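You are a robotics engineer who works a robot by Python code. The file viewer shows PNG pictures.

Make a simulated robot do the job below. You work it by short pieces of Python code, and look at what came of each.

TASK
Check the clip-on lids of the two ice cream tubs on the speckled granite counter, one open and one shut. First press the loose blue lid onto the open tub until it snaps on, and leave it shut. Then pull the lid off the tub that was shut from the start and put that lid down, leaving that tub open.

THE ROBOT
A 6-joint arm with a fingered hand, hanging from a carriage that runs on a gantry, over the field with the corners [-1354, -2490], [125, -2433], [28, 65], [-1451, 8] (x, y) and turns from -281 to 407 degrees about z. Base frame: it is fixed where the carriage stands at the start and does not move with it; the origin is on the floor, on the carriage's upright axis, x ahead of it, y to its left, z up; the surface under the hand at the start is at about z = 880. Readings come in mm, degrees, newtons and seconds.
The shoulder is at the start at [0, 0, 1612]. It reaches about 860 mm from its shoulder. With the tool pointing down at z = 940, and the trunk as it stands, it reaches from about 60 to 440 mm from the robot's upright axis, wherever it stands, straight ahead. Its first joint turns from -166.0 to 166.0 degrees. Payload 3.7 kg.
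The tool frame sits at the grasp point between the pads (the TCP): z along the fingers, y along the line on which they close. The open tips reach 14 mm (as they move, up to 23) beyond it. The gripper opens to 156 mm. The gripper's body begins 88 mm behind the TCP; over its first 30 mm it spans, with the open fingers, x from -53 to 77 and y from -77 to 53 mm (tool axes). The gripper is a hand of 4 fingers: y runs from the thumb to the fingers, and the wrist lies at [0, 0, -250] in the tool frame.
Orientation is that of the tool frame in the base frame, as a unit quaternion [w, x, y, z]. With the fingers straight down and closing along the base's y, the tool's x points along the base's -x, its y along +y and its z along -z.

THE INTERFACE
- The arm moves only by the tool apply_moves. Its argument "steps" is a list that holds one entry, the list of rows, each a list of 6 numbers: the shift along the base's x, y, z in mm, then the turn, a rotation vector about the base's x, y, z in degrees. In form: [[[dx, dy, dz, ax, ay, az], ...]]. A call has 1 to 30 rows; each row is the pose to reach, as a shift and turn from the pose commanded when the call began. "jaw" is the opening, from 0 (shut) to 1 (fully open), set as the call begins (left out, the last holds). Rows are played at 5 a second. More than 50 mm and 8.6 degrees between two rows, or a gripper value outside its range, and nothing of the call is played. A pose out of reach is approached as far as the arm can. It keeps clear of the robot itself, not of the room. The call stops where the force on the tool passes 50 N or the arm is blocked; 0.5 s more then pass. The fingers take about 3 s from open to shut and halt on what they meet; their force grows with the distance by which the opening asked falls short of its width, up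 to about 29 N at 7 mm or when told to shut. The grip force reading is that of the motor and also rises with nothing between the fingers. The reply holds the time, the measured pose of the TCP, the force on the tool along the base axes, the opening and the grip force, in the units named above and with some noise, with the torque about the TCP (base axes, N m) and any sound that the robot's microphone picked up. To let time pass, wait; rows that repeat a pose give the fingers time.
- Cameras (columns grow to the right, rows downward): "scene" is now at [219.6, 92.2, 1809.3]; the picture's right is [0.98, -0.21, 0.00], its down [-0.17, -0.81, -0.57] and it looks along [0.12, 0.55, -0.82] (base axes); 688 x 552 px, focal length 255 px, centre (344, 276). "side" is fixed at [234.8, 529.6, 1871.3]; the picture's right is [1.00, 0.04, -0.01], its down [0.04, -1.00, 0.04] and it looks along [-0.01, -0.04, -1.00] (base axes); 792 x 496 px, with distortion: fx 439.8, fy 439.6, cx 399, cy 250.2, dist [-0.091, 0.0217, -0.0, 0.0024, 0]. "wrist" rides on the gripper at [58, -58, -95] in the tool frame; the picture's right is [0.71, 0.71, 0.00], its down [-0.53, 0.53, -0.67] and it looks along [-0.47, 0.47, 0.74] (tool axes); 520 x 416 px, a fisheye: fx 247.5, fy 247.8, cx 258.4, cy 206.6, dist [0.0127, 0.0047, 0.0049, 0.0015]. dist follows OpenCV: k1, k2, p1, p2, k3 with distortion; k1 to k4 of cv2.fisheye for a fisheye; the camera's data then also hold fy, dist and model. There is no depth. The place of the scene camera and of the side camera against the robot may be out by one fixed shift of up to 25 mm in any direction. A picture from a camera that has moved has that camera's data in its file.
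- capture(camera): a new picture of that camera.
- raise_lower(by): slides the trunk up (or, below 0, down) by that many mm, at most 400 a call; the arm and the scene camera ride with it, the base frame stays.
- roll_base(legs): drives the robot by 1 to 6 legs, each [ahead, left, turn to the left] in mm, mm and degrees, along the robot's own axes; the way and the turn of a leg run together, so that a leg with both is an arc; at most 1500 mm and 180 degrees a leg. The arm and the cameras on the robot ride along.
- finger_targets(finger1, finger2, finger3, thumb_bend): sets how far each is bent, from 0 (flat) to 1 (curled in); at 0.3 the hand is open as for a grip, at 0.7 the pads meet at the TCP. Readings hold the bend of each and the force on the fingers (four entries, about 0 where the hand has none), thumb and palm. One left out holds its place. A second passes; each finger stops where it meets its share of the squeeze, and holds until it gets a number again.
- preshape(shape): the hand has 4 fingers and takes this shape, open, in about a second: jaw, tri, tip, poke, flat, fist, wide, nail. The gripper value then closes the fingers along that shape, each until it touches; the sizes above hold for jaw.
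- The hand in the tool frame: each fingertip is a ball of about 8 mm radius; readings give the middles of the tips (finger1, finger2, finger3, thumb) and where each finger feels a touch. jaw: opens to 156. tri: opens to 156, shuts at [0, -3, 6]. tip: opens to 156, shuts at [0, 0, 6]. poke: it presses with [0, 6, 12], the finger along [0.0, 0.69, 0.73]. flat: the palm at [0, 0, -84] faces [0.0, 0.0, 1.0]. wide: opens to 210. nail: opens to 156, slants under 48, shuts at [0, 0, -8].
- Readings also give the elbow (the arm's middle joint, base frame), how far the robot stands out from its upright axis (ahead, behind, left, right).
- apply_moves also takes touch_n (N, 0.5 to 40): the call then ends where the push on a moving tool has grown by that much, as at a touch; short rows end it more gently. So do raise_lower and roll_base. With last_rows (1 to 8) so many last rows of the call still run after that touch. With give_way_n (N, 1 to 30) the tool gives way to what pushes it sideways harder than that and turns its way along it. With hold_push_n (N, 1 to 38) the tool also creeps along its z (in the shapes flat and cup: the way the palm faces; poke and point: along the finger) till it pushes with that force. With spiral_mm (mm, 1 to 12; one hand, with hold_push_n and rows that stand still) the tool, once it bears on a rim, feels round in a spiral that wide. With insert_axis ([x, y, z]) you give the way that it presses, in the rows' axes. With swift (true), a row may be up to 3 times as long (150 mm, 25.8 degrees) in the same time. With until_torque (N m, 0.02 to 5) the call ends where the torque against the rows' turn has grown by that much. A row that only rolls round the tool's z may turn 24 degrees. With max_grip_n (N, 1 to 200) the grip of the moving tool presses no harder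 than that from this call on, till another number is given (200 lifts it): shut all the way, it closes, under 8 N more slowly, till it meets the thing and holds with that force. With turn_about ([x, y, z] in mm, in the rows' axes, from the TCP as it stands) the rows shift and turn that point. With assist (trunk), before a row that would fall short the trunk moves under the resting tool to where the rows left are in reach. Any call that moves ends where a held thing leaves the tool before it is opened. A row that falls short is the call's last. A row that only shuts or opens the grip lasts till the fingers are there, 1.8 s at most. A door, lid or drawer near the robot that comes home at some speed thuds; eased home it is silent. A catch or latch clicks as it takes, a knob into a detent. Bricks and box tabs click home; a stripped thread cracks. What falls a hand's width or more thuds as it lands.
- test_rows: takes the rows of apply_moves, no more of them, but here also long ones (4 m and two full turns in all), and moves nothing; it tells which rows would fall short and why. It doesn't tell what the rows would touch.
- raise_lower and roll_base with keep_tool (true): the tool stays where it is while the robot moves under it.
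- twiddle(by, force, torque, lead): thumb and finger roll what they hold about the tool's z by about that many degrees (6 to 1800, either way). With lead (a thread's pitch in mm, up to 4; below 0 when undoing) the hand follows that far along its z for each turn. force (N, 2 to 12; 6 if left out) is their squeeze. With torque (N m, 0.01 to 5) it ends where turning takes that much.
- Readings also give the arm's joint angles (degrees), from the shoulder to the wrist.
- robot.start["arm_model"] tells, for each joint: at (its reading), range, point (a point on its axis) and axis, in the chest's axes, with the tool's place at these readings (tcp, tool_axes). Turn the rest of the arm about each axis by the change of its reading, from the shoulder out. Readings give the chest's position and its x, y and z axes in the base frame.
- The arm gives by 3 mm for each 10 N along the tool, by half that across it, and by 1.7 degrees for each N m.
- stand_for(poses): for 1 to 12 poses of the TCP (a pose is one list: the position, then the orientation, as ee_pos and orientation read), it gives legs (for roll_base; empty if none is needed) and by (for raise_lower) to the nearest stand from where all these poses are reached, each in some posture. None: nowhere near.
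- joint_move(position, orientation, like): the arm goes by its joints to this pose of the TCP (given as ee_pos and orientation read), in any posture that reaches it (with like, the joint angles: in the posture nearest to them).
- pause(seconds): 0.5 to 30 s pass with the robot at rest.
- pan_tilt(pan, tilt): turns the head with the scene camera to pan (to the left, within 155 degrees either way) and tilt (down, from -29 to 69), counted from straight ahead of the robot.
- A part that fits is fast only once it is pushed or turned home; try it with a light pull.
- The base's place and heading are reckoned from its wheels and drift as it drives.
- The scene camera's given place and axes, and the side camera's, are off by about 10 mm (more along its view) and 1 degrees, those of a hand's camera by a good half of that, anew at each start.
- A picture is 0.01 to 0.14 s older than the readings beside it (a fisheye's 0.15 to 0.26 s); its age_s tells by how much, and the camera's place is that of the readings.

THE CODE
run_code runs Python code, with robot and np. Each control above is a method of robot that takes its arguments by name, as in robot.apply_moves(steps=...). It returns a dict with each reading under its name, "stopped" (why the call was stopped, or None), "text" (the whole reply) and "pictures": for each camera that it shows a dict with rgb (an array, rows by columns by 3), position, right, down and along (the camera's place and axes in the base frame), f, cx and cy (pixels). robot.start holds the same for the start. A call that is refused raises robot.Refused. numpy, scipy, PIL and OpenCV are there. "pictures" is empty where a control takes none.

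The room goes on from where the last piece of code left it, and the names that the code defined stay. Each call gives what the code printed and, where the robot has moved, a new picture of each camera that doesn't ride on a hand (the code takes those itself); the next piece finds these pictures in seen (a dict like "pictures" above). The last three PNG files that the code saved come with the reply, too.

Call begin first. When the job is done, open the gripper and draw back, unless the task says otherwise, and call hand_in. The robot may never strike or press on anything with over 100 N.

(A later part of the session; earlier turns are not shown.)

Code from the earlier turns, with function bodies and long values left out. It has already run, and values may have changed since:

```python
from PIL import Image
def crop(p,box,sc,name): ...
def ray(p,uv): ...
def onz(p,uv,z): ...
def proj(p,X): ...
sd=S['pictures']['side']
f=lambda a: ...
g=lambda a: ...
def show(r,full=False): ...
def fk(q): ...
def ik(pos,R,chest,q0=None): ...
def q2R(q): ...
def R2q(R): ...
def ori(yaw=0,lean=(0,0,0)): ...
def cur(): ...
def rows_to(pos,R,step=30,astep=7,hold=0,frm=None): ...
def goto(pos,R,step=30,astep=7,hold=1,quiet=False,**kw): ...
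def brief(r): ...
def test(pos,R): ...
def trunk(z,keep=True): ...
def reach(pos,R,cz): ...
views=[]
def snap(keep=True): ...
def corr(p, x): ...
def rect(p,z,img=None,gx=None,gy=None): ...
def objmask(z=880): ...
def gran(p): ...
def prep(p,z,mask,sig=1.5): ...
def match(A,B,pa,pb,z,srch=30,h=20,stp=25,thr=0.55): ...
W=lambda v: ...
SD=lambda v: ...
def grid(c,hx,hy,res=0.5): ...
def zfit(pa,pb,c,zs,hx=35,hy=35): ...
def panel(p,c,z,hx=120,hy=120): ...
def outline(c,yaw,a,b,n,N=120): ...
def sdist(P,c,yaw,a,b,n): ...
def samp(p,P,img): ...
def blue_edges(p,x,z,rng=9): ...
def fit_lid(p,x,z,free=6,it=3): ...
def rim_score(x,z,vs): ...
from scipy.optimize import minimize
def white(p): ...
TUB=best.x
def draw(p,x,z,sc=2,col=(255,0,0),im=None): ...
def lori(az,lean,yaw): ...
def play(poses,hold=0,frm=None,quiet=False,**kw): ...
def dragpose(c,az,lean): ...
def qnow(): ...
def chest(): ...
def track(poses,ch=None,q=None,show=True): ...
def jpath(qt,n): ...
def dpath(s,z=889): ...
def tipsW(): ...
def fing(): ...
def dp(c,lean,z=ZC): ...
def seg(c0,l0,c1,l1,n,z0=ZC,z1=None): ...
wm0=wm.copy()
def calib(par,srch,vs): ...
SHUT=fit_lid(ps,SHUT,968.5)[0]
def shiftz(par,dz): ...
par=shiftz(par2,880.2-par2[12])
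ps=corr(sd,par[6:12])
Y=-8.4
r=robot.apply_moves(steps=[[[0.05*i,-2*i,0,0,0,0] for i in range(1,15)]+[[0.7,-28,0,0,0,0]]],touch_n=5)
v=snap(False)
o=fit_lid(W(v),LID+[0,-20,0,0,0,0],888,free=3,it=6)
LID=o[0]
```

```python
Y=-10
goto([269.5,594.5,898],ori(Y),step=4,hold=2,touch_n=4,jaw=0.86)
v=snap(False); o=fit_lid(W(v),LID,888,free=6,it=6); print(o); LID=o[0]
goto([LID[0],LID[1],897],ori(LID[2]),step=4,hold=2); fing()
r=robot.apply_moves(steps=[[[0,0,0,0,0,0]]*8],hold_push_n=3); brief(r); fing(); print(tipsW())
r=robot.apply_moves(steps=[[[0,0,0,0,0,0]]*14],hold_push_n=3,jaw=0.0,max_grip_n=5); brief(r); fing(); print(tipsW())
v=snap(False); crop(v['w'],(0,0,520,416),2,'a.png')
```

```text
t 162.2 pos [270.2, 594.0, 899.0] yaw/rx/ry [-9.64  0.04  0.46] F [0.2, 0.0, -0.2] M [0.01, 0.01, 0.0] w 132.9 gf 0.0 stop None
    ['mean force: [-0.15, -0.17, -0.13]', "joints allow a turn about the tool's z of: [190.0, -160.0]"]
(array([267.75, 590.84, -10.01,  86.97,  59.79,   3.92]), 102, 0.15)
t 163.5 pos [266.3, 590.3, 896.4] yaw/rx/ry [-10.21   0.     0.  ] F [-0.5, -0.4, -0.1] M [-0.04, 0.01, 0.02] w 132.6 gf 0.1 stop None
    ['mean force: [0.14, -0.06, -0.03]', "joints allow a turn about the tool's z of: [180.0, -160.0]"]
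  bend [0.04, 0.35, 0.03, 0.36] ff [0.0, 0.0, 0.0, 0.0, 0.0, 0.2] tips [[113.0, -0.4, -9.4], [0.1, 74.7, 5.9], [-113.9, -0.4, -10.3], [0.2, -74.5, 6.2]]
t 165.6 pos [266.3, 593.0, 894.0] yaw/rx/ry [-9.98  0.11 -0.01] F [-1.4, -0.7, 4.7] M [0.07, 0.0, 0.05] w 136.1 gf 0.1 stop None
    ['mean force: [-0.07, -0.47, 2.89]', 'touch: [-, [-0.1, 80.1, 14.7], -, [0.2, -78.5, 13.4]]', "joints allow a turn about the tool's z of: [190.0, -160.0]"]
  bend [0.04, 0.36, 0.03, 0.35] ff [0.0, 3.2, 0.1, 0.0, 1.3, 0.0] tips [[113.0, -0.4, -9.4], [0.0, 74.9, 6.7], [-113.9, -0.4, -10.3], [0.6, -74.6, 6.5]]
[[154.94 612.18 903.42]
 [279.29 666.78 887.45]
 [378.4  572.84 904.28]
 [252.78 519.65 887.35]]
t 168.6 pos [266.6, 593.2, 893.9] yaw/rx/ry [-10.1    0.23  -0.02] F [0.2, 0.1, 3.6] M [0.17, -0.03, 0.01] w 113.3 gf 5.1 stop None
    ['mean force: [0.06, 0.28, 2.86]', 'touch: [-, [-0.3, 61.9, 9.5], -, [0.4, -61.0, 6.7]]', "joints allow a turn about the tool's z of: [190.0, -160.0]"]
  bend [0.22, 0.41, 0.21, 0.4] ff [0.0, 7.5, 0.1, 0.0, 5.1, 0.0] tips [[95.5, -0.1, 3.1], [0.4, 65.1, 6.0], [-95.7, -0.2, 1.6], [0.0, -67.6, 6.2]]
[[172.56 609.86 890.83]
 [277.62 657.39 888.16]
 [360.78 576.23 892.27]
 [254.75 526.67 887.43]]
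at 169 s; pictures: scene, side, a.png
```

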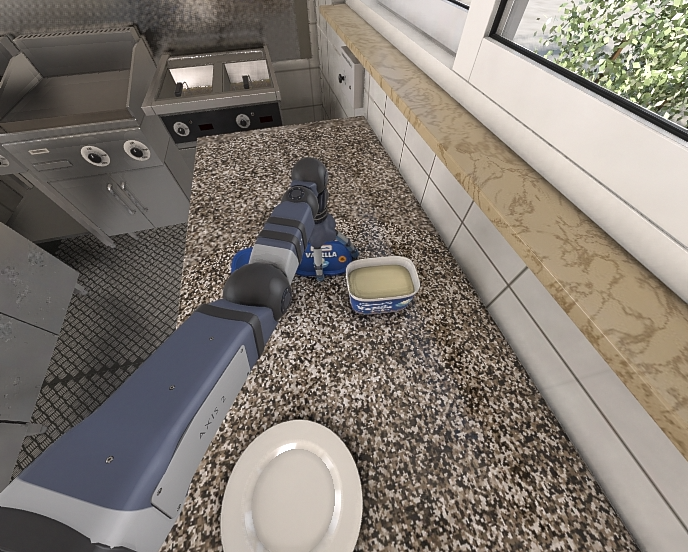

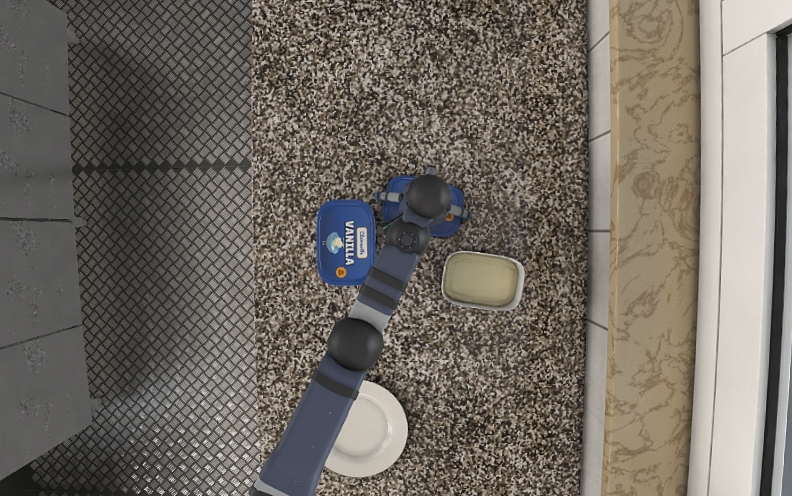

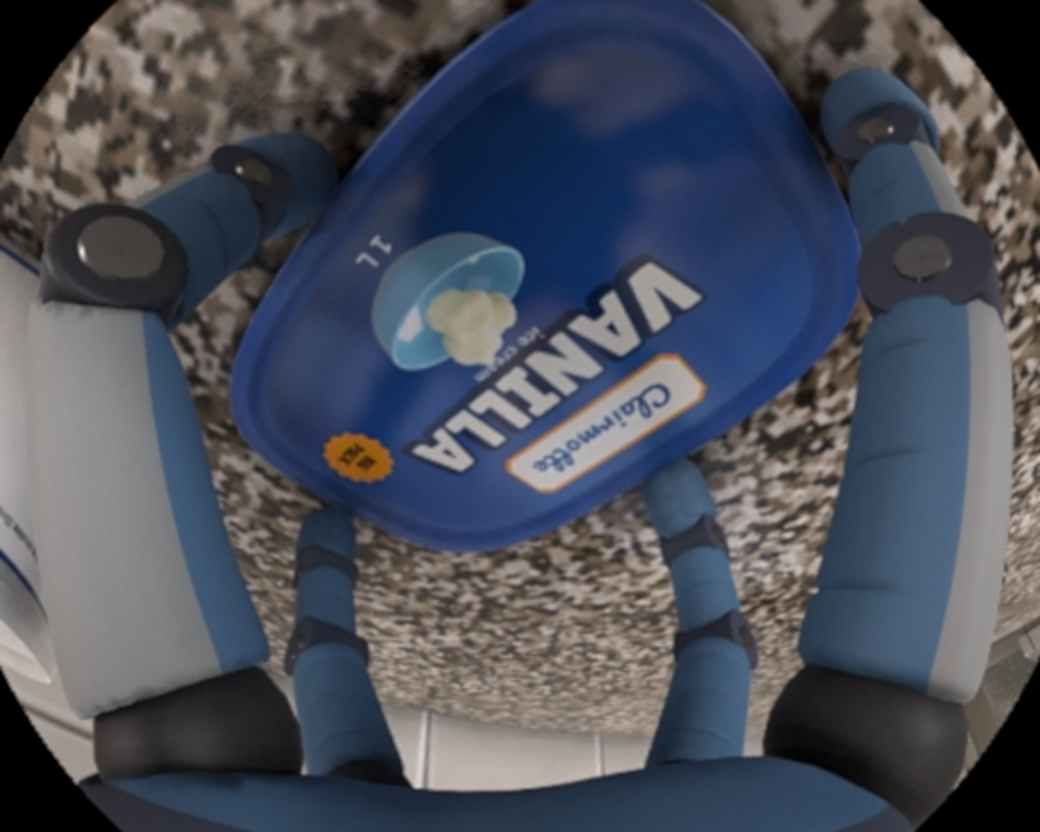

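```python
r=robot.apply_moves(steps=[[[0,0,8,0,0,0],[0,0,16,0,0,0],[0,0,16,0,0,0],[0,0,16,0,0,0]]]); brief(r); fing()
r=robot.pause(seconds=1.5); brief(r); fing()
v=snap(False); crop(v['w'],(0,0,520,416),2,'a.png')
```

```text
t 170.0 pos [267.3, 592.5, 907.6] yaw/rx/ry [-10.1    0.1   -0.12] F [-0.6, -0.1, 1.5] M [0.0, 0.0, 0.01] w 123.2 gf 5.5 stop None
    ['mean force: [-0.58, -0.22, 0.48]', 'touch: [-, [0.0, 59.0, 6.3], [-88.9, -0.6, 5.2], [0.3, -60.8, 6.5]]', "joints allow a turn about the tool's z of: [180.0, -160.0]"]
  bend [0.22, 0.41, 0.23, 0.37] ff [0.1, 5.0, 0.6, 0.1, 4.9, 0.1] tips [[95.5, -0.1, 3.1], [0.4, 65.1, 6.0], [-95.1, -0.5, 2.4], [0.0, -67.6, 6.2]]
t 171.5 pos [267.3, 592.5, 907.6] yaw/rx/ry [-10.1    0.1   -0.12] F [-0.1, -0.2, 0.0] M [0.02, -0.02, 0.04] w 124.4 gf 4.6 stop None
    ['mean force: [-0.34, 0.09, -0.14]', 'touch: [-, [-0.9, 58.9, 6.6], [-89.1, -0.5, 5.1], [0.6, -60.9, 5.9]]']
  bend [0.22, 0.41, 0.23, 0.37] ff [0.0, 4.9, 0.8, 0.0, 4.6, 0.0] tips [[95.5, -0.1, 3.1], [0.4, 65.1, 6.0], [-95.1, -0.5, 2.4], [0.0, -67.6, 6.2]]
at 172 s; pictures: scene, side, a.png
```

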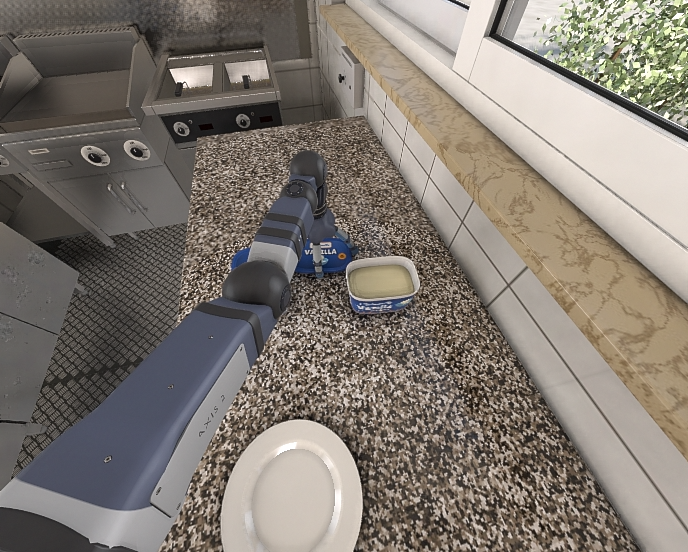

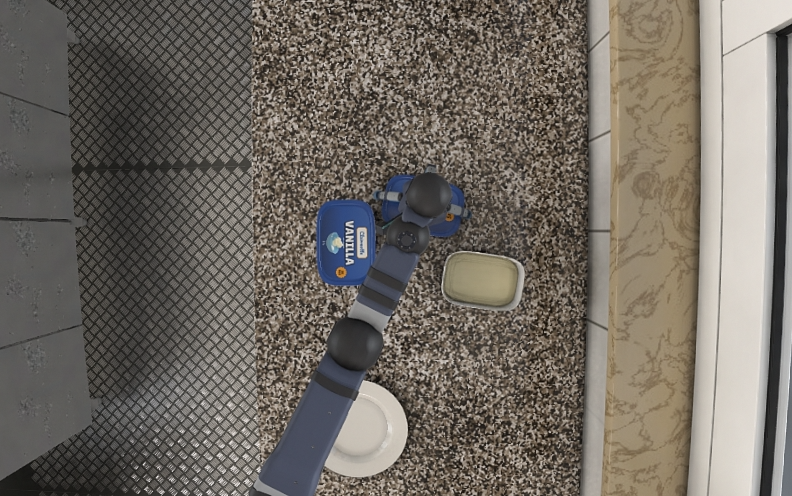

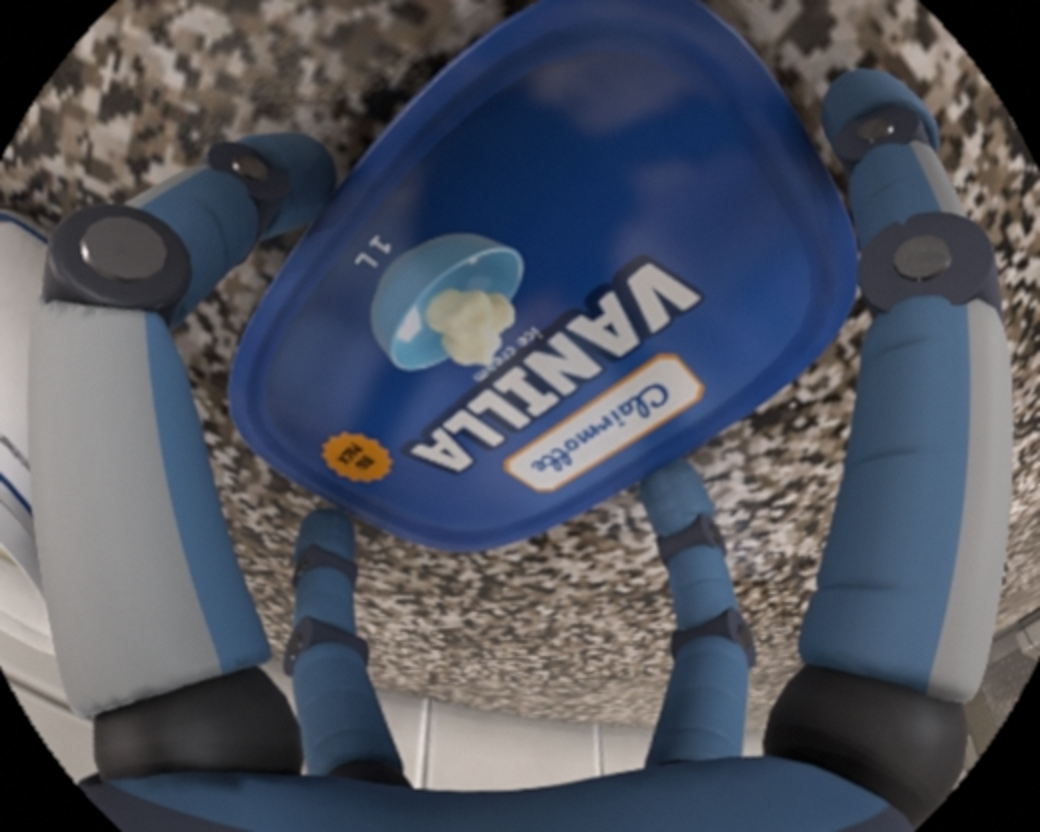

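```python
P,_=outline(LID[:2],*LID[2:6]); print('clear',sdist(P,SHUT[:2],*SHUT[2:6]).min(),sdist(P,TUB[:2],*TUB[2:6]).min())
r=robot.raise_lower(by=165.0,touch_n=4); brief(r); fing()
v=snap(False); crop(v['w'],(0,0,520,416),2,'a.png')
p,R=cur()
for dz in (4,6,8):
    o=fit_lid(W(v),np.r_[p[:2],LID[2:]],p[2]-dz,free=6,it=5); print(dz,o,(o[0][:2]-p[:2]))
# the open tub again, with the corrected calibration
vs=[(W(x),white(x['w']),wm0.astype(float)) for x in views[0:8]]
s=minimize(lambda y:-rim_score(y[:6],y[6],vs),np.r_[TUB[:6],969],method='Powell',options=dict(xtol=0.02,direc=np.diag([1,1,.5,1,1,.2,1]))); print(s.x); TUB=s.x
s=minimize(lambda y:-rim_score(y[:6],TUB[6],[(ps,white(sd),np.full(sd['rgb'].shape[:2],255.))]),TUB[:6],method='Powell',options=dict(xtol=0.02,direc=np.diag([1,1,.5,1,1,.2]))); print('side',s.x)
for z in (1020,985): print(reach([391,441,z],ori(-6.3),chest()[2]))
```

```text
clear 11.465108290759714 28.9204949120544
t 182.8 pos [264.4, 591.3, 1073.4] yaw/rx/ry [-10.1    0.1   -0.12] F [0.6, 0.4, -0.4] M [0.01, 0.01, 0.02] w 124.4 gf 5.1 stop None
    ['touch: [-, [-0.3, 59.4, 6.1], [-88.7, -1.1, 5.0], [0.4, -61.0, 7.5]]']
  bend [0.22, 0.41, 0.23, 0.36] ff [0.0, 5.3, 0.7, 0.0, 5.0, 0.1] tips [[95.5, -0.1, 3.1], [-0.6, 64.5, 6.2], [-95.1, -0.5, 2.4], [0.0, -67.6, 6.2]]
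4 (array([265.5 , 590.73, -10.3 ,  84.48,  58.23,   3.99]), 83, 0.21) [ 1.1  -0.57]
6 (array([266.71, 591.55, -10.3 ,  86.23,  59.44,   3.99]), 84, 0.22) [2.31 0.25]
8 (array([267.92, 592.38, -10.3 ,  87.96,  60.63,   3.99]), 85, 0.22) [3.52 1.08]
[390.75 440.8   -6.33  81.73  56.31   3.9  969.48]
side [391.25 440.71  -6.31  82.02  56.48   3.9 ]
(array([ -45.92,   44.68,   64.39,    0.01, -109.06,  -37.78]), np.float64(0.0))
(array([ -45.92,   43.54,   59.09,    0.01, -102.62,  -37.78]), np.float64(0.0))
at 183 s; pictures: scene, side, a.png
```

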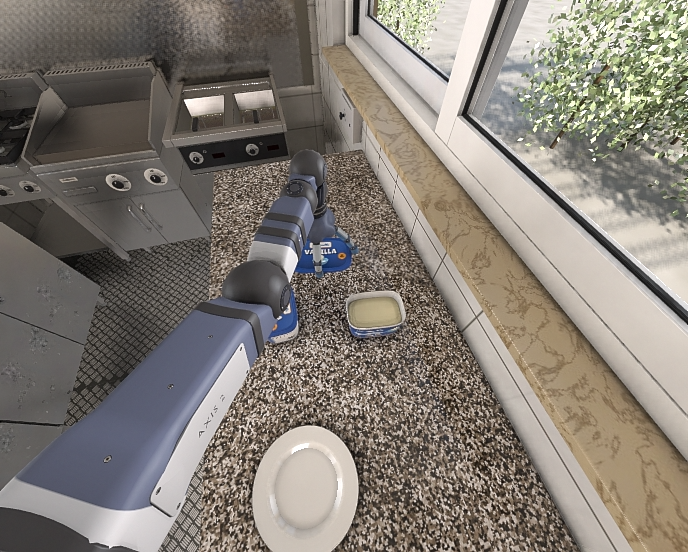

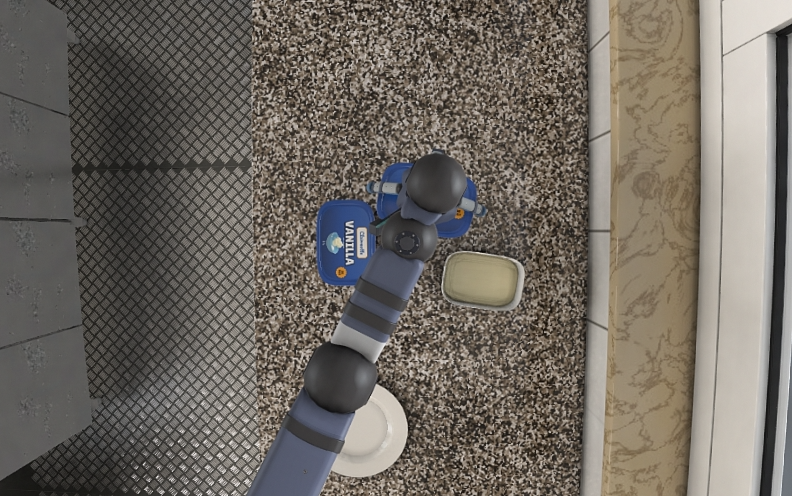

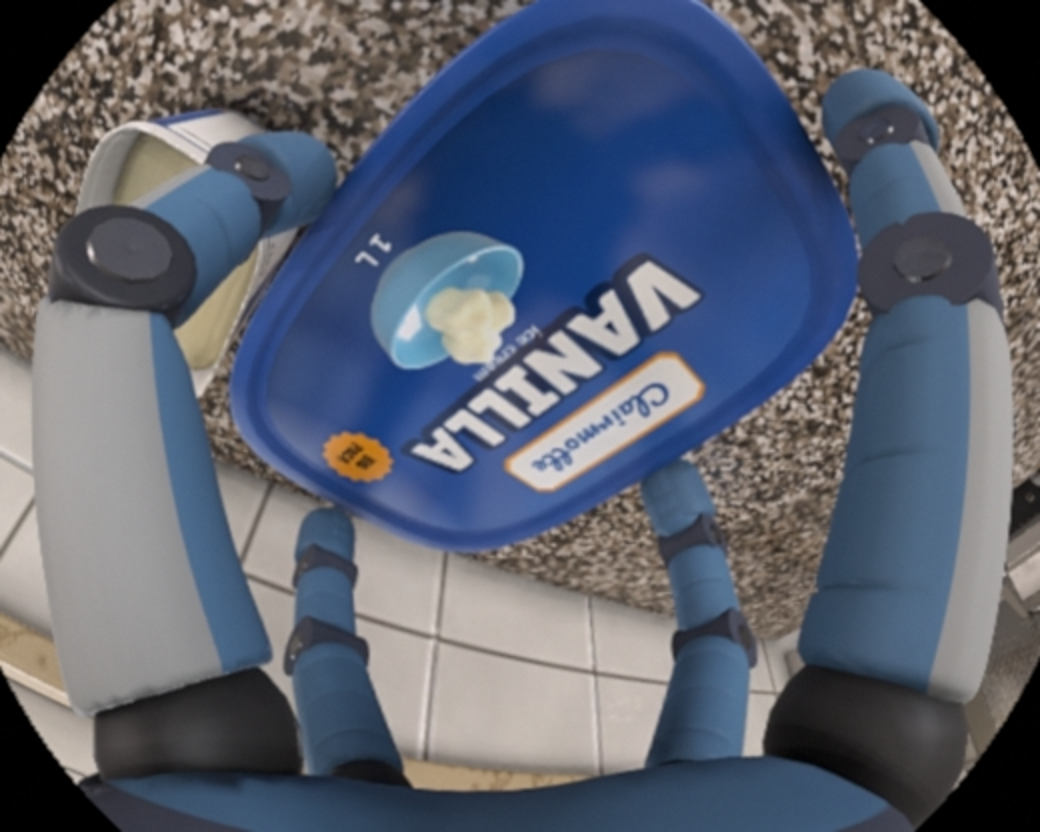

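```python
TC=np.array([391.0,440.7]); TY=-6.3
off=np.array([2.2,-0.6])
goto([*(TC-off),1020],ori(TY+0.2),step=10,astep=2,hold=2); fing()
goto([*(TC-off),997],ori(TY+0.2),step=4,hold=2,touch_n=3); fing(); print(qnow())
def lid_side(v,z,x0):
    os=[]
    for k in range(3):
        s=robot.capture(camera='side')['pictures']['side'] if k else v['s']
        os.append(fit_lid(corr(s,par[6:12]),x0,z,free=3,it=4))
    return np.mean([o[0] for o in os],0),[o[1:] for o in os]
v=snap(False); p,R=cur()
o=lid_side(v,p[2]-6.3,np.r_[TC,TY,86.6,59.8,3.85]); print(o)
print(fit_lid(W(v),o[0],p[2]-6.3,free=6))
Image.fromarray(draw(SD(v),o[0],p[2]-6.3,6)[1380:1980,2520:3280]).save('a.png'); crop(v['w'],(0,0,520,416),2,'b.png')
```

```text
t 188.0 pos [390.6, 440.9, 1018.3] yaw/rx/ry [-5.96 -0.24 -0.22] F [0.0, -0.1, -0.4] M [0.0, 0.0, 0.01] w 124.4 gf 5.4 stop None
    ['mean force: [-0.01, -0.33, 0.3]', 'touch: [-, [0.8, 58.3, 5.2], [-89.3, -1.4, 5.3], [-0.4, -60.9, 6.8]]', "joints allow a turn about the tool's z of: [210.0, -130.0]"]
  bend [0.22, 0.41, 0.23, 0.36] ff [0.1, 5.1, 0.5, 0.0, 5.0, 0.0] tips [[95.5, -0.1, 3.1], [-0.6, 64.5, 6.2], [-95.1, -0.5, 2.4], [0.0, -67.6, 6.2]]
t 189.8 pos [389.0, 442.5, 998.6] yaw/rx/ry [-5.84  0.35  0.1 ] F [0.4, -0.7, -0.6] M [-0.03, 0.01, 0.01] w 124.4 gf 4.8 stop None
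    ['mean force: [-0.33, -0.04, -0.28]', 'touch: [-, [0.6, 58.8, 6.1], [-88.6, -1.3, 4.7], [0.4, -61.4, 7.6]]', "joints allow a turn about the tool's z of: [210.0, -130.0]"]
  bend [0.22, 0.41, 0.23, 0.36] ff [0.1, 5.1, 0.7, 0.0, 5.0, 0.0] tips [[95.5, -0.1, 3.1], [-0.6, 64.5, 6.2], [-95.1, -0.5, 2.4], [0.0, -67.6, 6.2]]
[ -46.5   43.8   61.6    1.4 -105.2  -38.9]
(array([390.06, 441.99,  -6.09,  86.6 ,  59.8 ,   3.85]), [(62, 0.21), (63, 0.21), (62, 0.22)])
(array([388.09, 442.84,  -6.4 ,  86.11,  59.46,   4.02]), 85, 0.21)
at 190 s; pictures: scene, side, a.png, b.png
```

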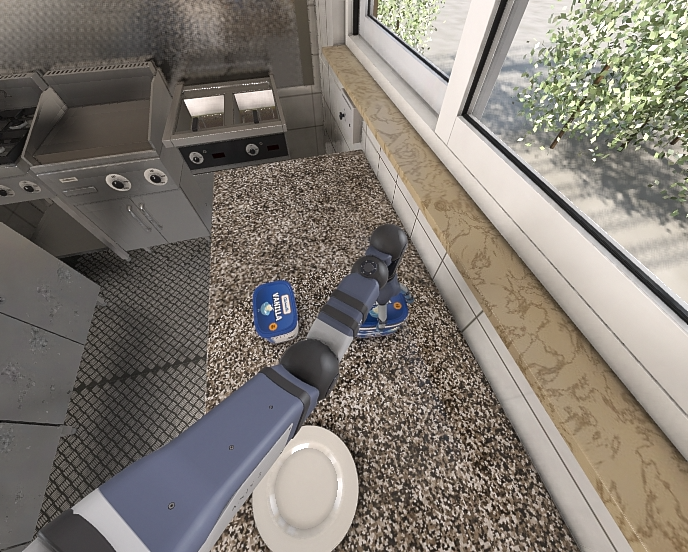

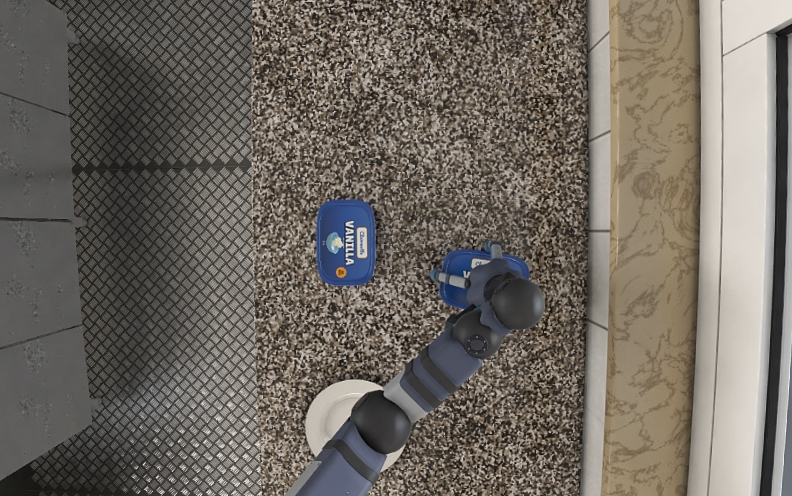

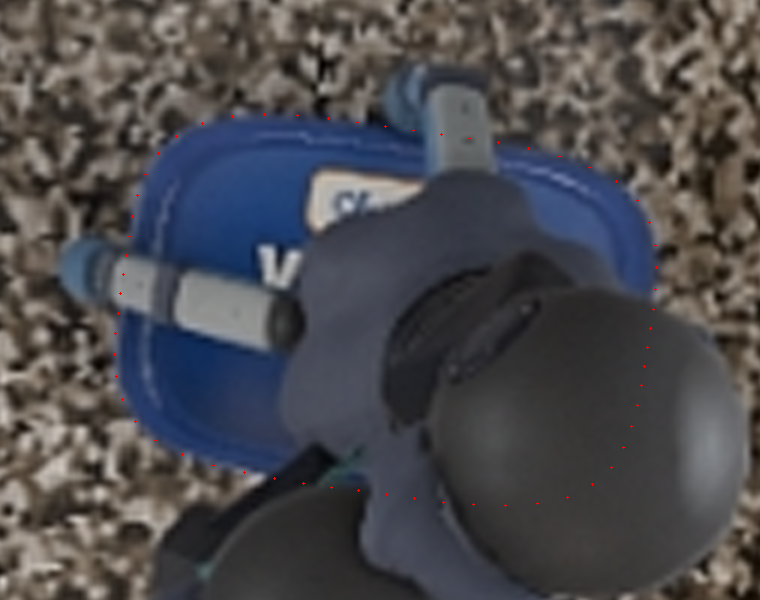

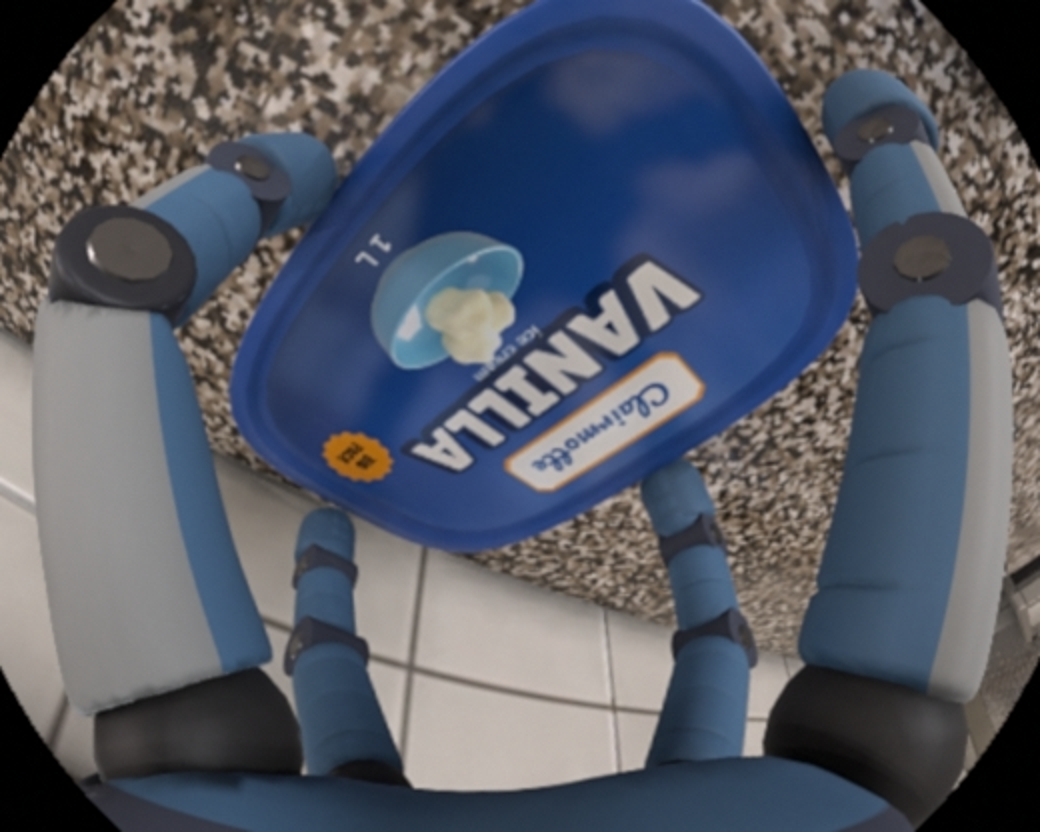

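```python
TS=np.array([391.15,440.7,-6.32])
r=robot.apply_moves(steps=[[[1.1*min(1,i/3),-1.2*min(1,i/3),-2*i,-0.3*min(1,i/3),0,-0.2*min(1,i/3)] for i in range(1,6)]+[[1.1,-1.2,-10,-0.3,0,-0.2]]*2],touch_n=2); brief(r)
for k in range(3):
    v=snap(False); p,R=cur()
    o=lid_side(v,p[2]-6.3,np.r_[TC,TY,86.6,59.8,3.85]); e=TS-o[0][:3]; print(o,e)
    if np.abs(e[:2]).max()<0.6 and abs(e[2])<0.3: break
    r=robot.apply_moves(steps=[[[e[0]*.8,e[1]*.8,0,0,0,e[2]*.8]]*3]); brief(r)
sc_=robot.capture(camera='scene')['pictures']['scene']; crop(sc_,(330,270,440,360),8,'a.png')
```

```text
t 191.9 pos [390.9, 441.2, 987.0] yaw/rx/ry [-6.42 -0.21  0.36] F [0.3, 1.0, -0.8] M [0.0, 0.01, 0.02] w 124.4 gf 5.2 stop None
    ['mean force: [0.21, 0.36, -0.36]', 'touch: [-, [-0.3, 59.1, 6.8], [-88.4, -0.6, 4.6], [-0.2, -61.2, 7.4]]', "joints allow a turn about the tool's z of: [210.0, -130.0]"]
(array([392.04, 440.97,  -6.63,  86.6 ,  59.8 ,   3.85]), [(63, 0.18), (63, 0.19), (63, 0.18)]) [-0.89 -0.27  0.31]
t 193.1 pos [389.1, 442.4, 987.9] yaw/rx/ry [-6.42 -0.1   0.24] F [-0.1, 0.7, -0.1] M [0.03, -0.01, -0.01] w 124.4 gf 4.9 stop None
    ['mean force: [-0.04, 0.26, 0.0]', 'touch: [-, [-0.5, 58.5, 5.3], [-89.0, -1.1, 4.9], [-0.5, -61.5, 6.3]]', "joints allow a turn about the tool's z of: [210.0, -130.0]"]
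(array([391.02, 441.17,  -6.67,  86.6 ,  59.8 ,   3.85]), [(63, 0.22), (63, 0.22), (63, 0.22)]) [ 0.13 -0.47  0.35]
t 194.3 pos [388.7, 440.7, 987.4] yaw/rx/ry [-5.96  0.01  0.23] F [0.0, -0.7, -0.8] M [-0.01, 0.0, -0.04] w 124.4 gf 4.9 stop None
    ['mean force: [-0.1, 0.22, 0.1]', 'touch: [-, [0.4, 59.0, 6.2], [-88.1, -1.1, 4.8], [0.2, -61.9, 6.5]]', "joints allow a turn about the tool's z of: [210.0, -130.0]"]
(array([390.75, 439.82,  -6.04,  86.6 ,  59.8 ,   3.85]), [(62, 0.25), (62, 0.21), (62, 0.22)]) [ 0.4   0.88 -0.28]
t 195.5 pos [389.0, 441.4, 986.3] yaw/rx/ry [-5.96  0.02  0.34] F [-0.7, 1.1, 0.7] M [0.0, 0.04, 0.04] w 124.4 gf 4.8 stop None
    ['mean force: [-0.27, -0.17, -0.39]', 'touch: [-, [0.3, 58.8, 5.8], [-88.3, -1.1, 4.7], [-0.6, -60.7, 7.2]]', "joints allow a turn about the tool's z of: [210.0, -130.0]"]
at 196 s; pictures: scene, side, a.png
```

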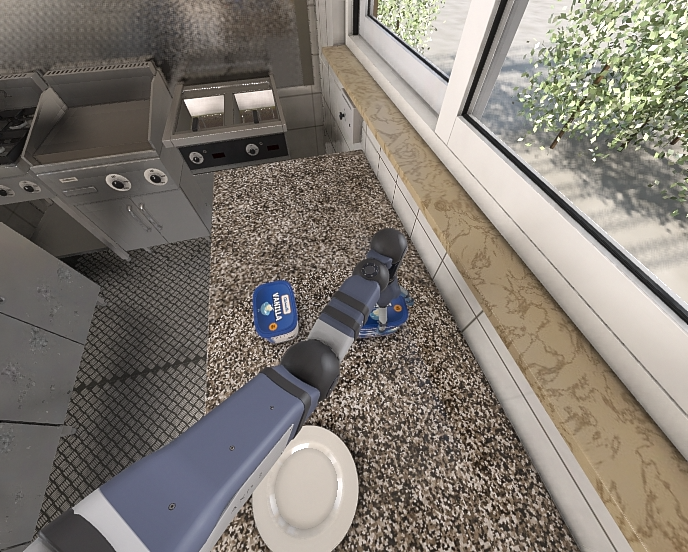

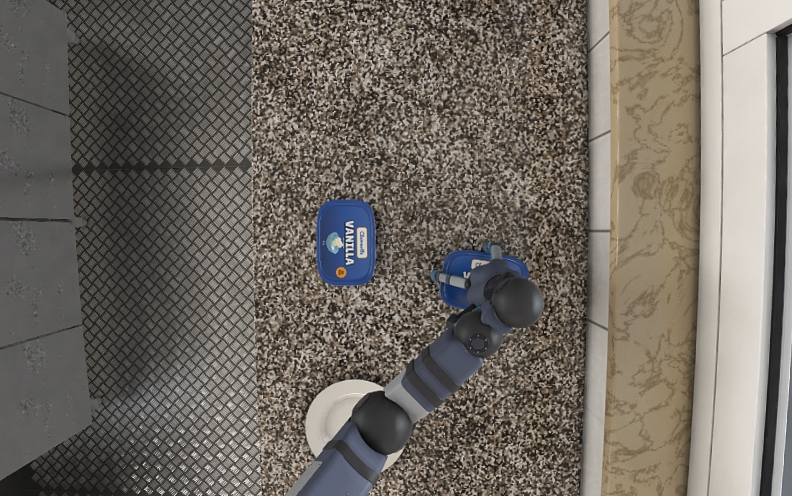

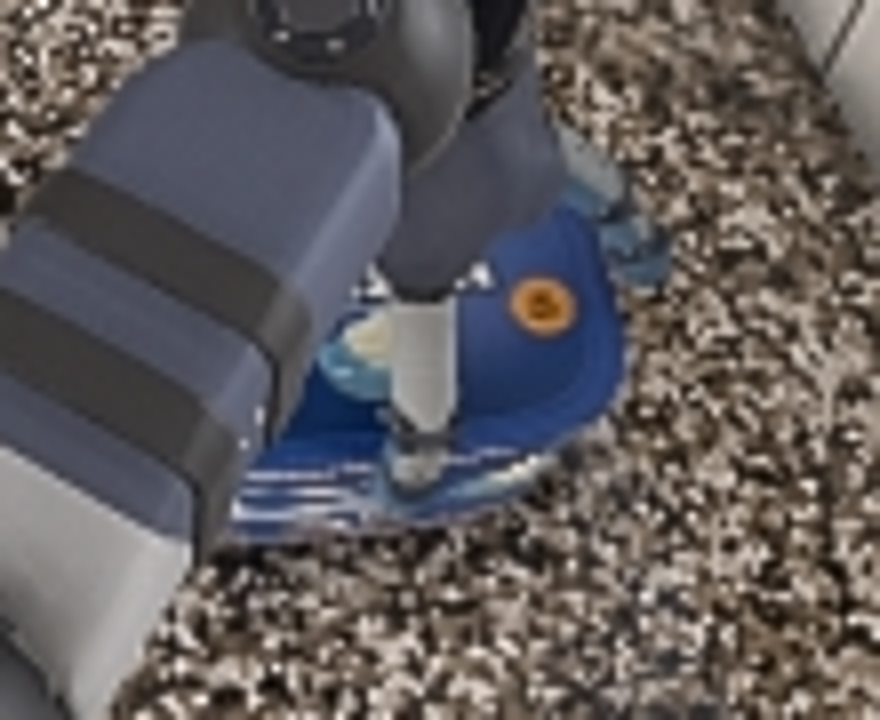

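```python
r=robot.apply_moves(steps=[[[0,0,-0.5*i,0,0,0] for i in range(1,27)]],touch_n=2.5); brief(r); fing()
r=robot.pause(seconds=0.6); brief(r)
v=snap(False); p,R=cur(); print(lid_side(v,p[2]-6.3,np.r_[TC,TY,86.6,59.8,3.85]))
crop(v['w'],(0,0,520,416),2,'a.png')
```

```text
t 201.6 pos [389.3, 443.1, 976.0] yaw/rx/ry [-5.96  0.01  0.23] F [0.5, 0.0, 1.3] M [0.07, -0.07, -0.01] w 123.7 gf 4.6 stop stopped in row 26: the force on the tool changed by as much as was asked; the commanded pose now lies on the row's line, as far along as the tool got
    ['touch: [-, [0.1, 58.9, 5.6], [-89.1, -1.6, 4.0], [0.1, -60.7, 6.9]]', "joints allow a turn about the tool's z of: [210.0, -130.0]", "stopped in row 26: the force on the tool changed by as much as was asked; the commanded pose now lies on the row's line, as far along as the tool got"]
  bend [0.22, 0.41, 0.22, 0.36] ff [0.0, 5.3, 0.8, 0.0, 5.0, 0.0] tips [[95.5, -0.1, 3.1], [-0.6, 64.5, 6.2], [-95.2, 0.0, 1.8], [-0.2, -67.2, 7.2]]
t 202.2 pos [389.3, 443.1, 976.1] yaw/rx/ry [-5.96  0.01  0.23] F [1.3, 0.8, 0.7] M [0.08, -0.06, 0.01] w 123.7 gf 4.8 stop None
    ['mean force: [0.24, 0.46, 1.36]', 'touch: [-, [-0.9, 59.4, 5.7], [-89.0, -1.7, 4.0], [0.1, -60.6, 6.8]]']
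(array([391.13, 440.88,  -6.09,  86.6 ,  59.8 ,   3.85]), [(64, 0.14), (63, 0.17), (63, 0.15)])
at 203 s; pictures: scene, side, a.png
```

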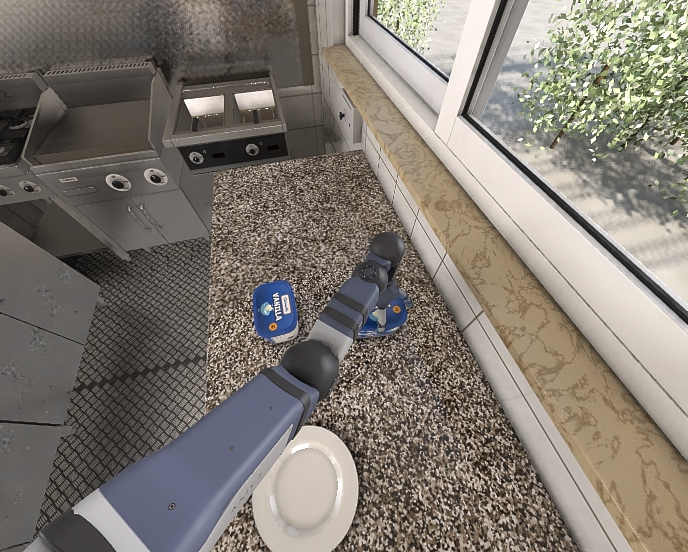

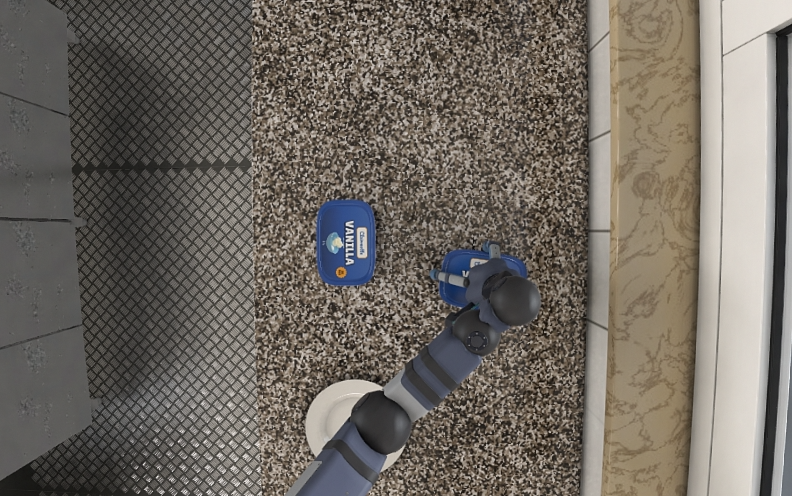

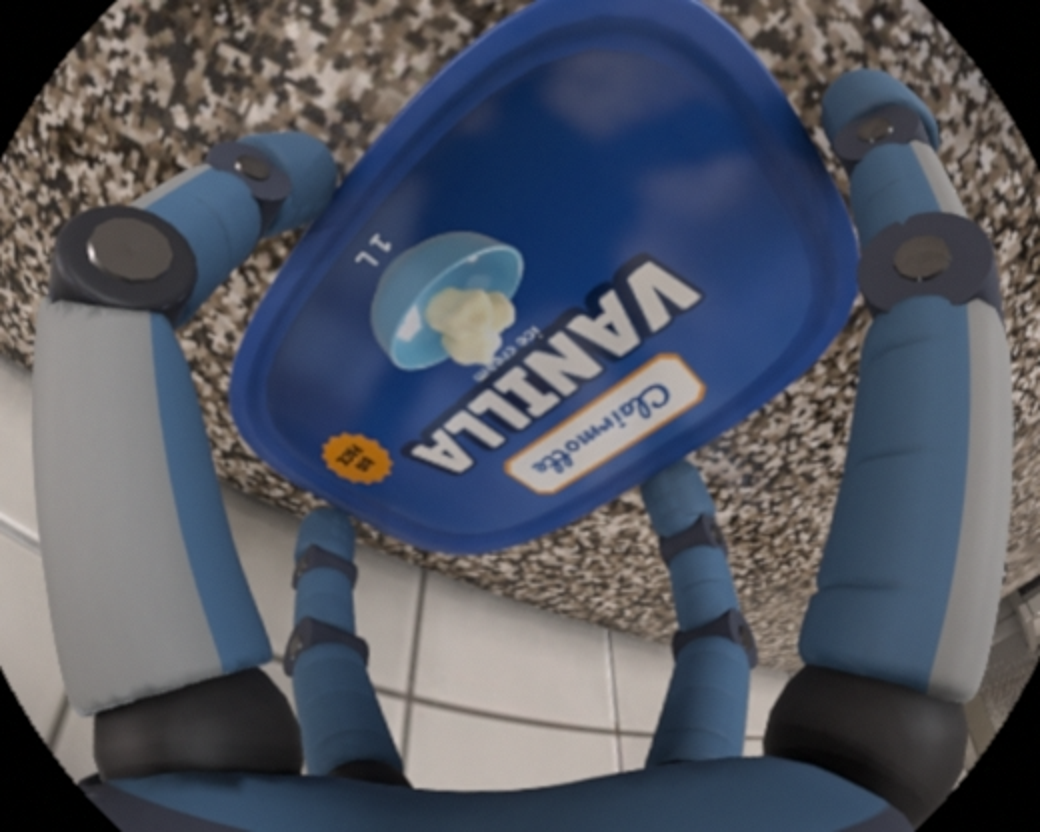

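```python
r=robot.apply_moves(steps=[[[0,0,0,0,0,0]]*6],jaw=1.0); brief(r); fing()
r=robot.apply_moves(steps=[[[0,0,6*i,0,0,0] for i in range(1,7)]+[[0,0,36,0,0,0]]]); brief(r)
r=robot.preshape(shape='jaw'); brief(r)
v=snap(); 
print(lid_side(v,970,np.r_[TC,TY,86.6,59.8,3.85]))
print(fit_lid(W(v),np.r_[TC,TY,86.6,59.8,3.85],970,free=6))
crop(v['w'],(0,0,520,416),2,'a.png'); vrest=v
```

```text
t 205.2 pos [389.1, 442.8, 975.7] yaw/rx/ry [-5.96  0.01  0.23] F [1.4, 0.3, -0.8] M [0.0, -0.01, 0.0] w 155.7 gf 0.0 stop None
    ['mean force: [0.1, 0.04, 0.34]', "joints allow a turn about the tool's z of: [210.0, -130.0]"]
  bend [0.08, 0.3, 0.05, 0.3] ff [0.0, 0.0, 0.1, 0.0, 0.0, 0.0] tips [[111.1, 0.6, -7.4], [-0.3, 85.6, 6.2], [-113.9, -0.5, -11.7], [-0.4, -85.5, 6.1]]
t 206.7 pos [391.5, 442.0, 1013.3] yaw/rx/ry [-5.96  0.01  0.23] F [-0.5, -0.3, 0.0] M [0.01, 0.03, 0.0] w 155.7 gf 0.1 stop None
    ["joints allow a turn about the tool's z of: [210.0, -130.0]"]
t 207.6 pos [391.2, 441.3, 1012.0] yaw/rx/ry [-5.96  0.01  0.23] F [0.1, -0.1, -0.2] M [-0.02, 0.0, 0.03] w 155.9 gf 0.0 stop None
(array([389.97, 440.77,  -5.93,  86.6 ,  59.8 ,   3.85]), [(67, 0.17), (67, 0.17), (67, 0.14)])
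(array([389.27, 441.88,  -5.98,  86.86,  59.87,   3.92]), 105, 0.13)
at 208 s; pictures: scene, side, a.png
```

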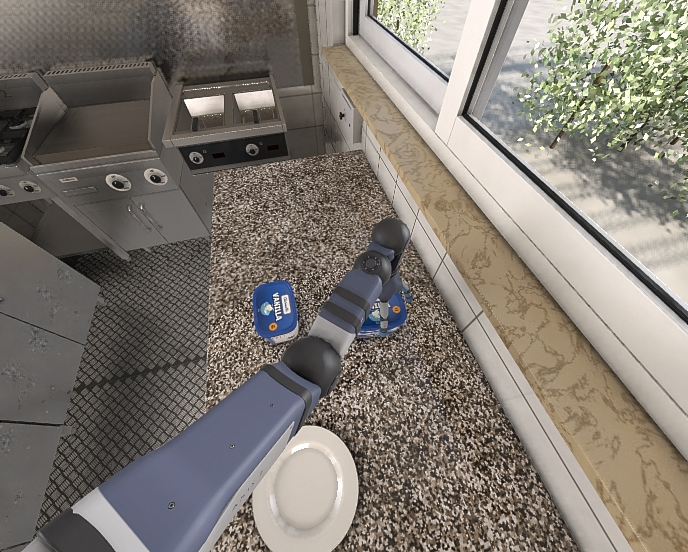

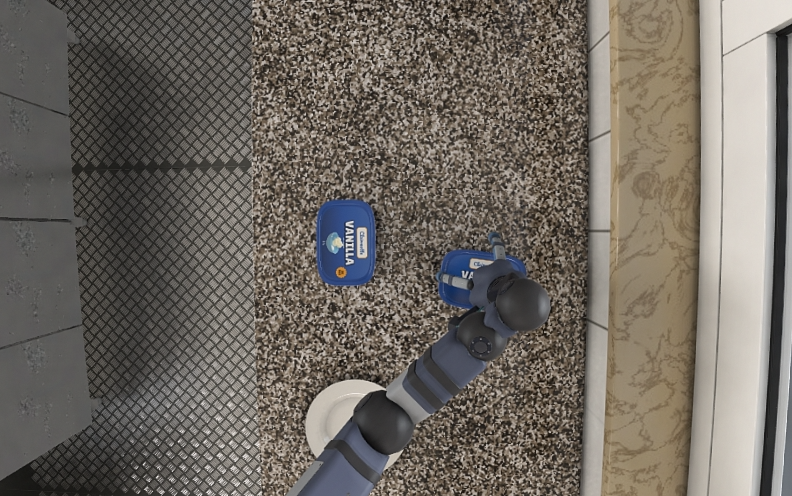

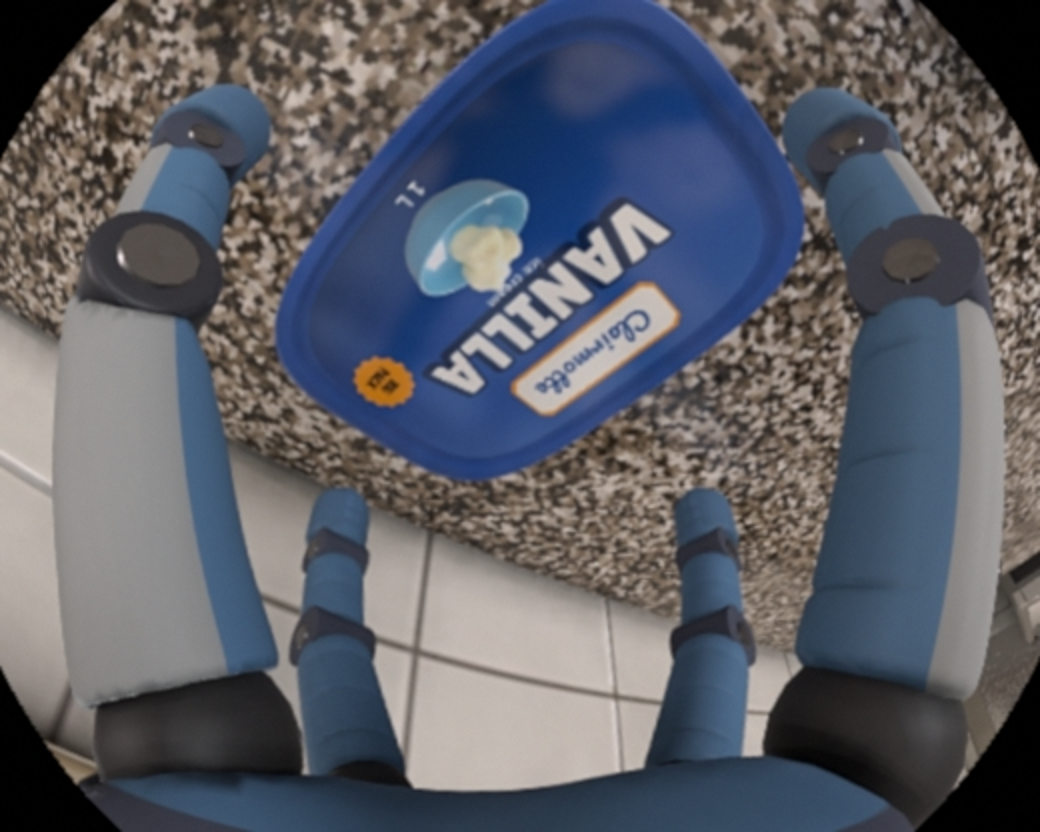

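```python
r=robot.apply_moves(steps=[[[0,0,0,0,0,0]]*6],jaw=0.47,max_grip_n=200); brief(r); fing()
goto([390.3,441,993],ori(-6.2),step=5,hold=2,touch_n=3)
r=robot.apply_moves(steps=[[[0,0,-0.6*i,0,0,0] for i in range(1,22)]],touch_n=2.5); brief(r); fing()
for F in (5,12,20):
    r=robot.apply_moves(steps=[[[0,0,0,0,0,0]]*10],hold_push_n=F); brief(r); fing()
    if 'click' in r['text'] or 'sound' in r['text']: break
v=snap(False); crop(v['w'],(0,0,520,416),2,'a.png')
```

```text
t 211.1 pos [391.2, 441.3, 1012.0] yaw/rx/ry [-5.96  0.01  0.23] F [0.2, -0.6, -0.2] M [0.02, -0.01, 0.0] w 72.8 gf 0.0 stop None
    ['mean force: [-0.14, -0.03, 0.12]', "joints allow a turn about the tool's z of: [210.0, -130.0]"]
  bend [0.51, 0.51, 0.51, 0.51] ff [0.0, 0.0, 0.0, 0.0, 0.0, 0.0] tips [[44.6, 0.1, 6.3], [-0.5, 45.5, 5.8], [-45.1, -0.3, 5.4], [0.2, -44.3, 7.4]]
t 212.5 pos [388.9, 441.1, 993.8] yaw/rx/ry [-6.54 -0.36 -0.21] F [-0.1, -0.1, -0.3] M [0.01, 0.04, 0.0] w 72.8 gf 0.0 stop None
    ['mean force: [0.14, 0.2, -0.08]', "joints allow a turn about the tool's z of: [210.0, -130.0]"]
t 215.4 pos [388.0, 441.0, 988.6] yaw/rx/ry [-6.54 -0.36 -0.21] F [0.2, -0.1, 0.7] M [0.0, 0.02, 0.01] w 72.9 gf 0.1 stop stopped in row 12: the force on the tool changed by as much as was asked; the commanded pose now lies on the row's line, as far along as the tool got
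    ['touch: [[45.4, 1.6, 15.7], [1.3, 44.7, 14.9], -, -]', "joints allow a turn about the tool's z of: [210.0, -130.0]", "stopped in row 12: the force on the tool changed by as much as was asked; the commanded pose now lies on the row's line, as far along as the tool got"]
  bend [0.51, 0.51, 0.51, 0.51] ff [0.4, 0.3, 0.0, 0.0, 0.0, 0.0] tips [[44.9, 0.1, 5.9], [-0.5, 45.5, 5.8], [-45.1, -0.3, 5.4], [0.2, -44.3, 7.4]]
t 217.7 pos [388.2, 441.1, 988.7] yaw/rx/ry [-6.54  0.    0.  ] F [-1.1, 0.4, 4.1] M [0.06, 0.14, -0.01] w 72.7 gf 0.0 stop None
    ['mean force: [-0.63, -0.38, 4.91]', 'touch: [[45.0, 0.0, 16.1], [-0.4, 43.7, 15.9], -, -]', "joints allow a turn about the tool's z of: [210.0, -130.0]"]
  bend [0.51, 0.51, 0.51, 0.51] ff [3.1, 1.2, 0.0, 0.0, 0.0, 0.0] tips [[44.9, 0.1, 5.9], [0.3, 44.0, 6.0], [-45.1, -0.3, 5.4], [0.2, -44.3, 7.4]]
t 220.2 pos [389.1, 441.9, 988.6] yaw/rx/ry [-6.54 -0.01 -0.11] F [-1.2, -1.6, 11.1] M [0.19, 0.12, 0.02] w 72.8 gf 0.0 stop None
    ['mean force: [-1.36, -0.96, 11.61]', 'touch: [[45.3, -1.1, 15.7], [1.0, 45.4, 16.3], [-43.3, -0.9, 16.5], -]', "joints allow a turn about the tool's z of: [210.0, -130.0]"]
  bend [0.51, 0.51, 0.51, 0.51] ff [4.3, 5.1, 1.8, 0.1, 0.0, 0.0] tips [[44.9, 0.1, 5.9], [0.1, 45.5, 6.9], [-45.1, -0.3, 5.4], [0.2, -44.3, 7.4]]
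t 222.6 pos [391.4, 442.4, 988.7] yaw/rx/ry [-6.54  0.11 -0.12] F [-1.9, -3.8, 19.1] M [0.04, 0.19, 0.03] w 73.3 gf 0.1 stop None
    ['mean force: [-1.23, -2.76, 19.71]', 'touch: [[45.6, -0.6, 15.9], [-0.2, 46.0, 16.0], [-45.3, -0.6, 16.4], -]', "joints allow a turn about the tool's z of: [210.0, -130.0]", 'heard: snap']
  bend [0.51, 0.51, 0.51, 0.51] ff [10.8, 1.7, 7.2, 0.0, 0.0, 0.0] tips [[44.6, 0.1, 5.7], [-0.1, 46.2, 6.0], [-45.4, 0.1, 5.3], [0.0, -44.9, 5.3]]
at 223 s; pictures: scene, side, a.png
```

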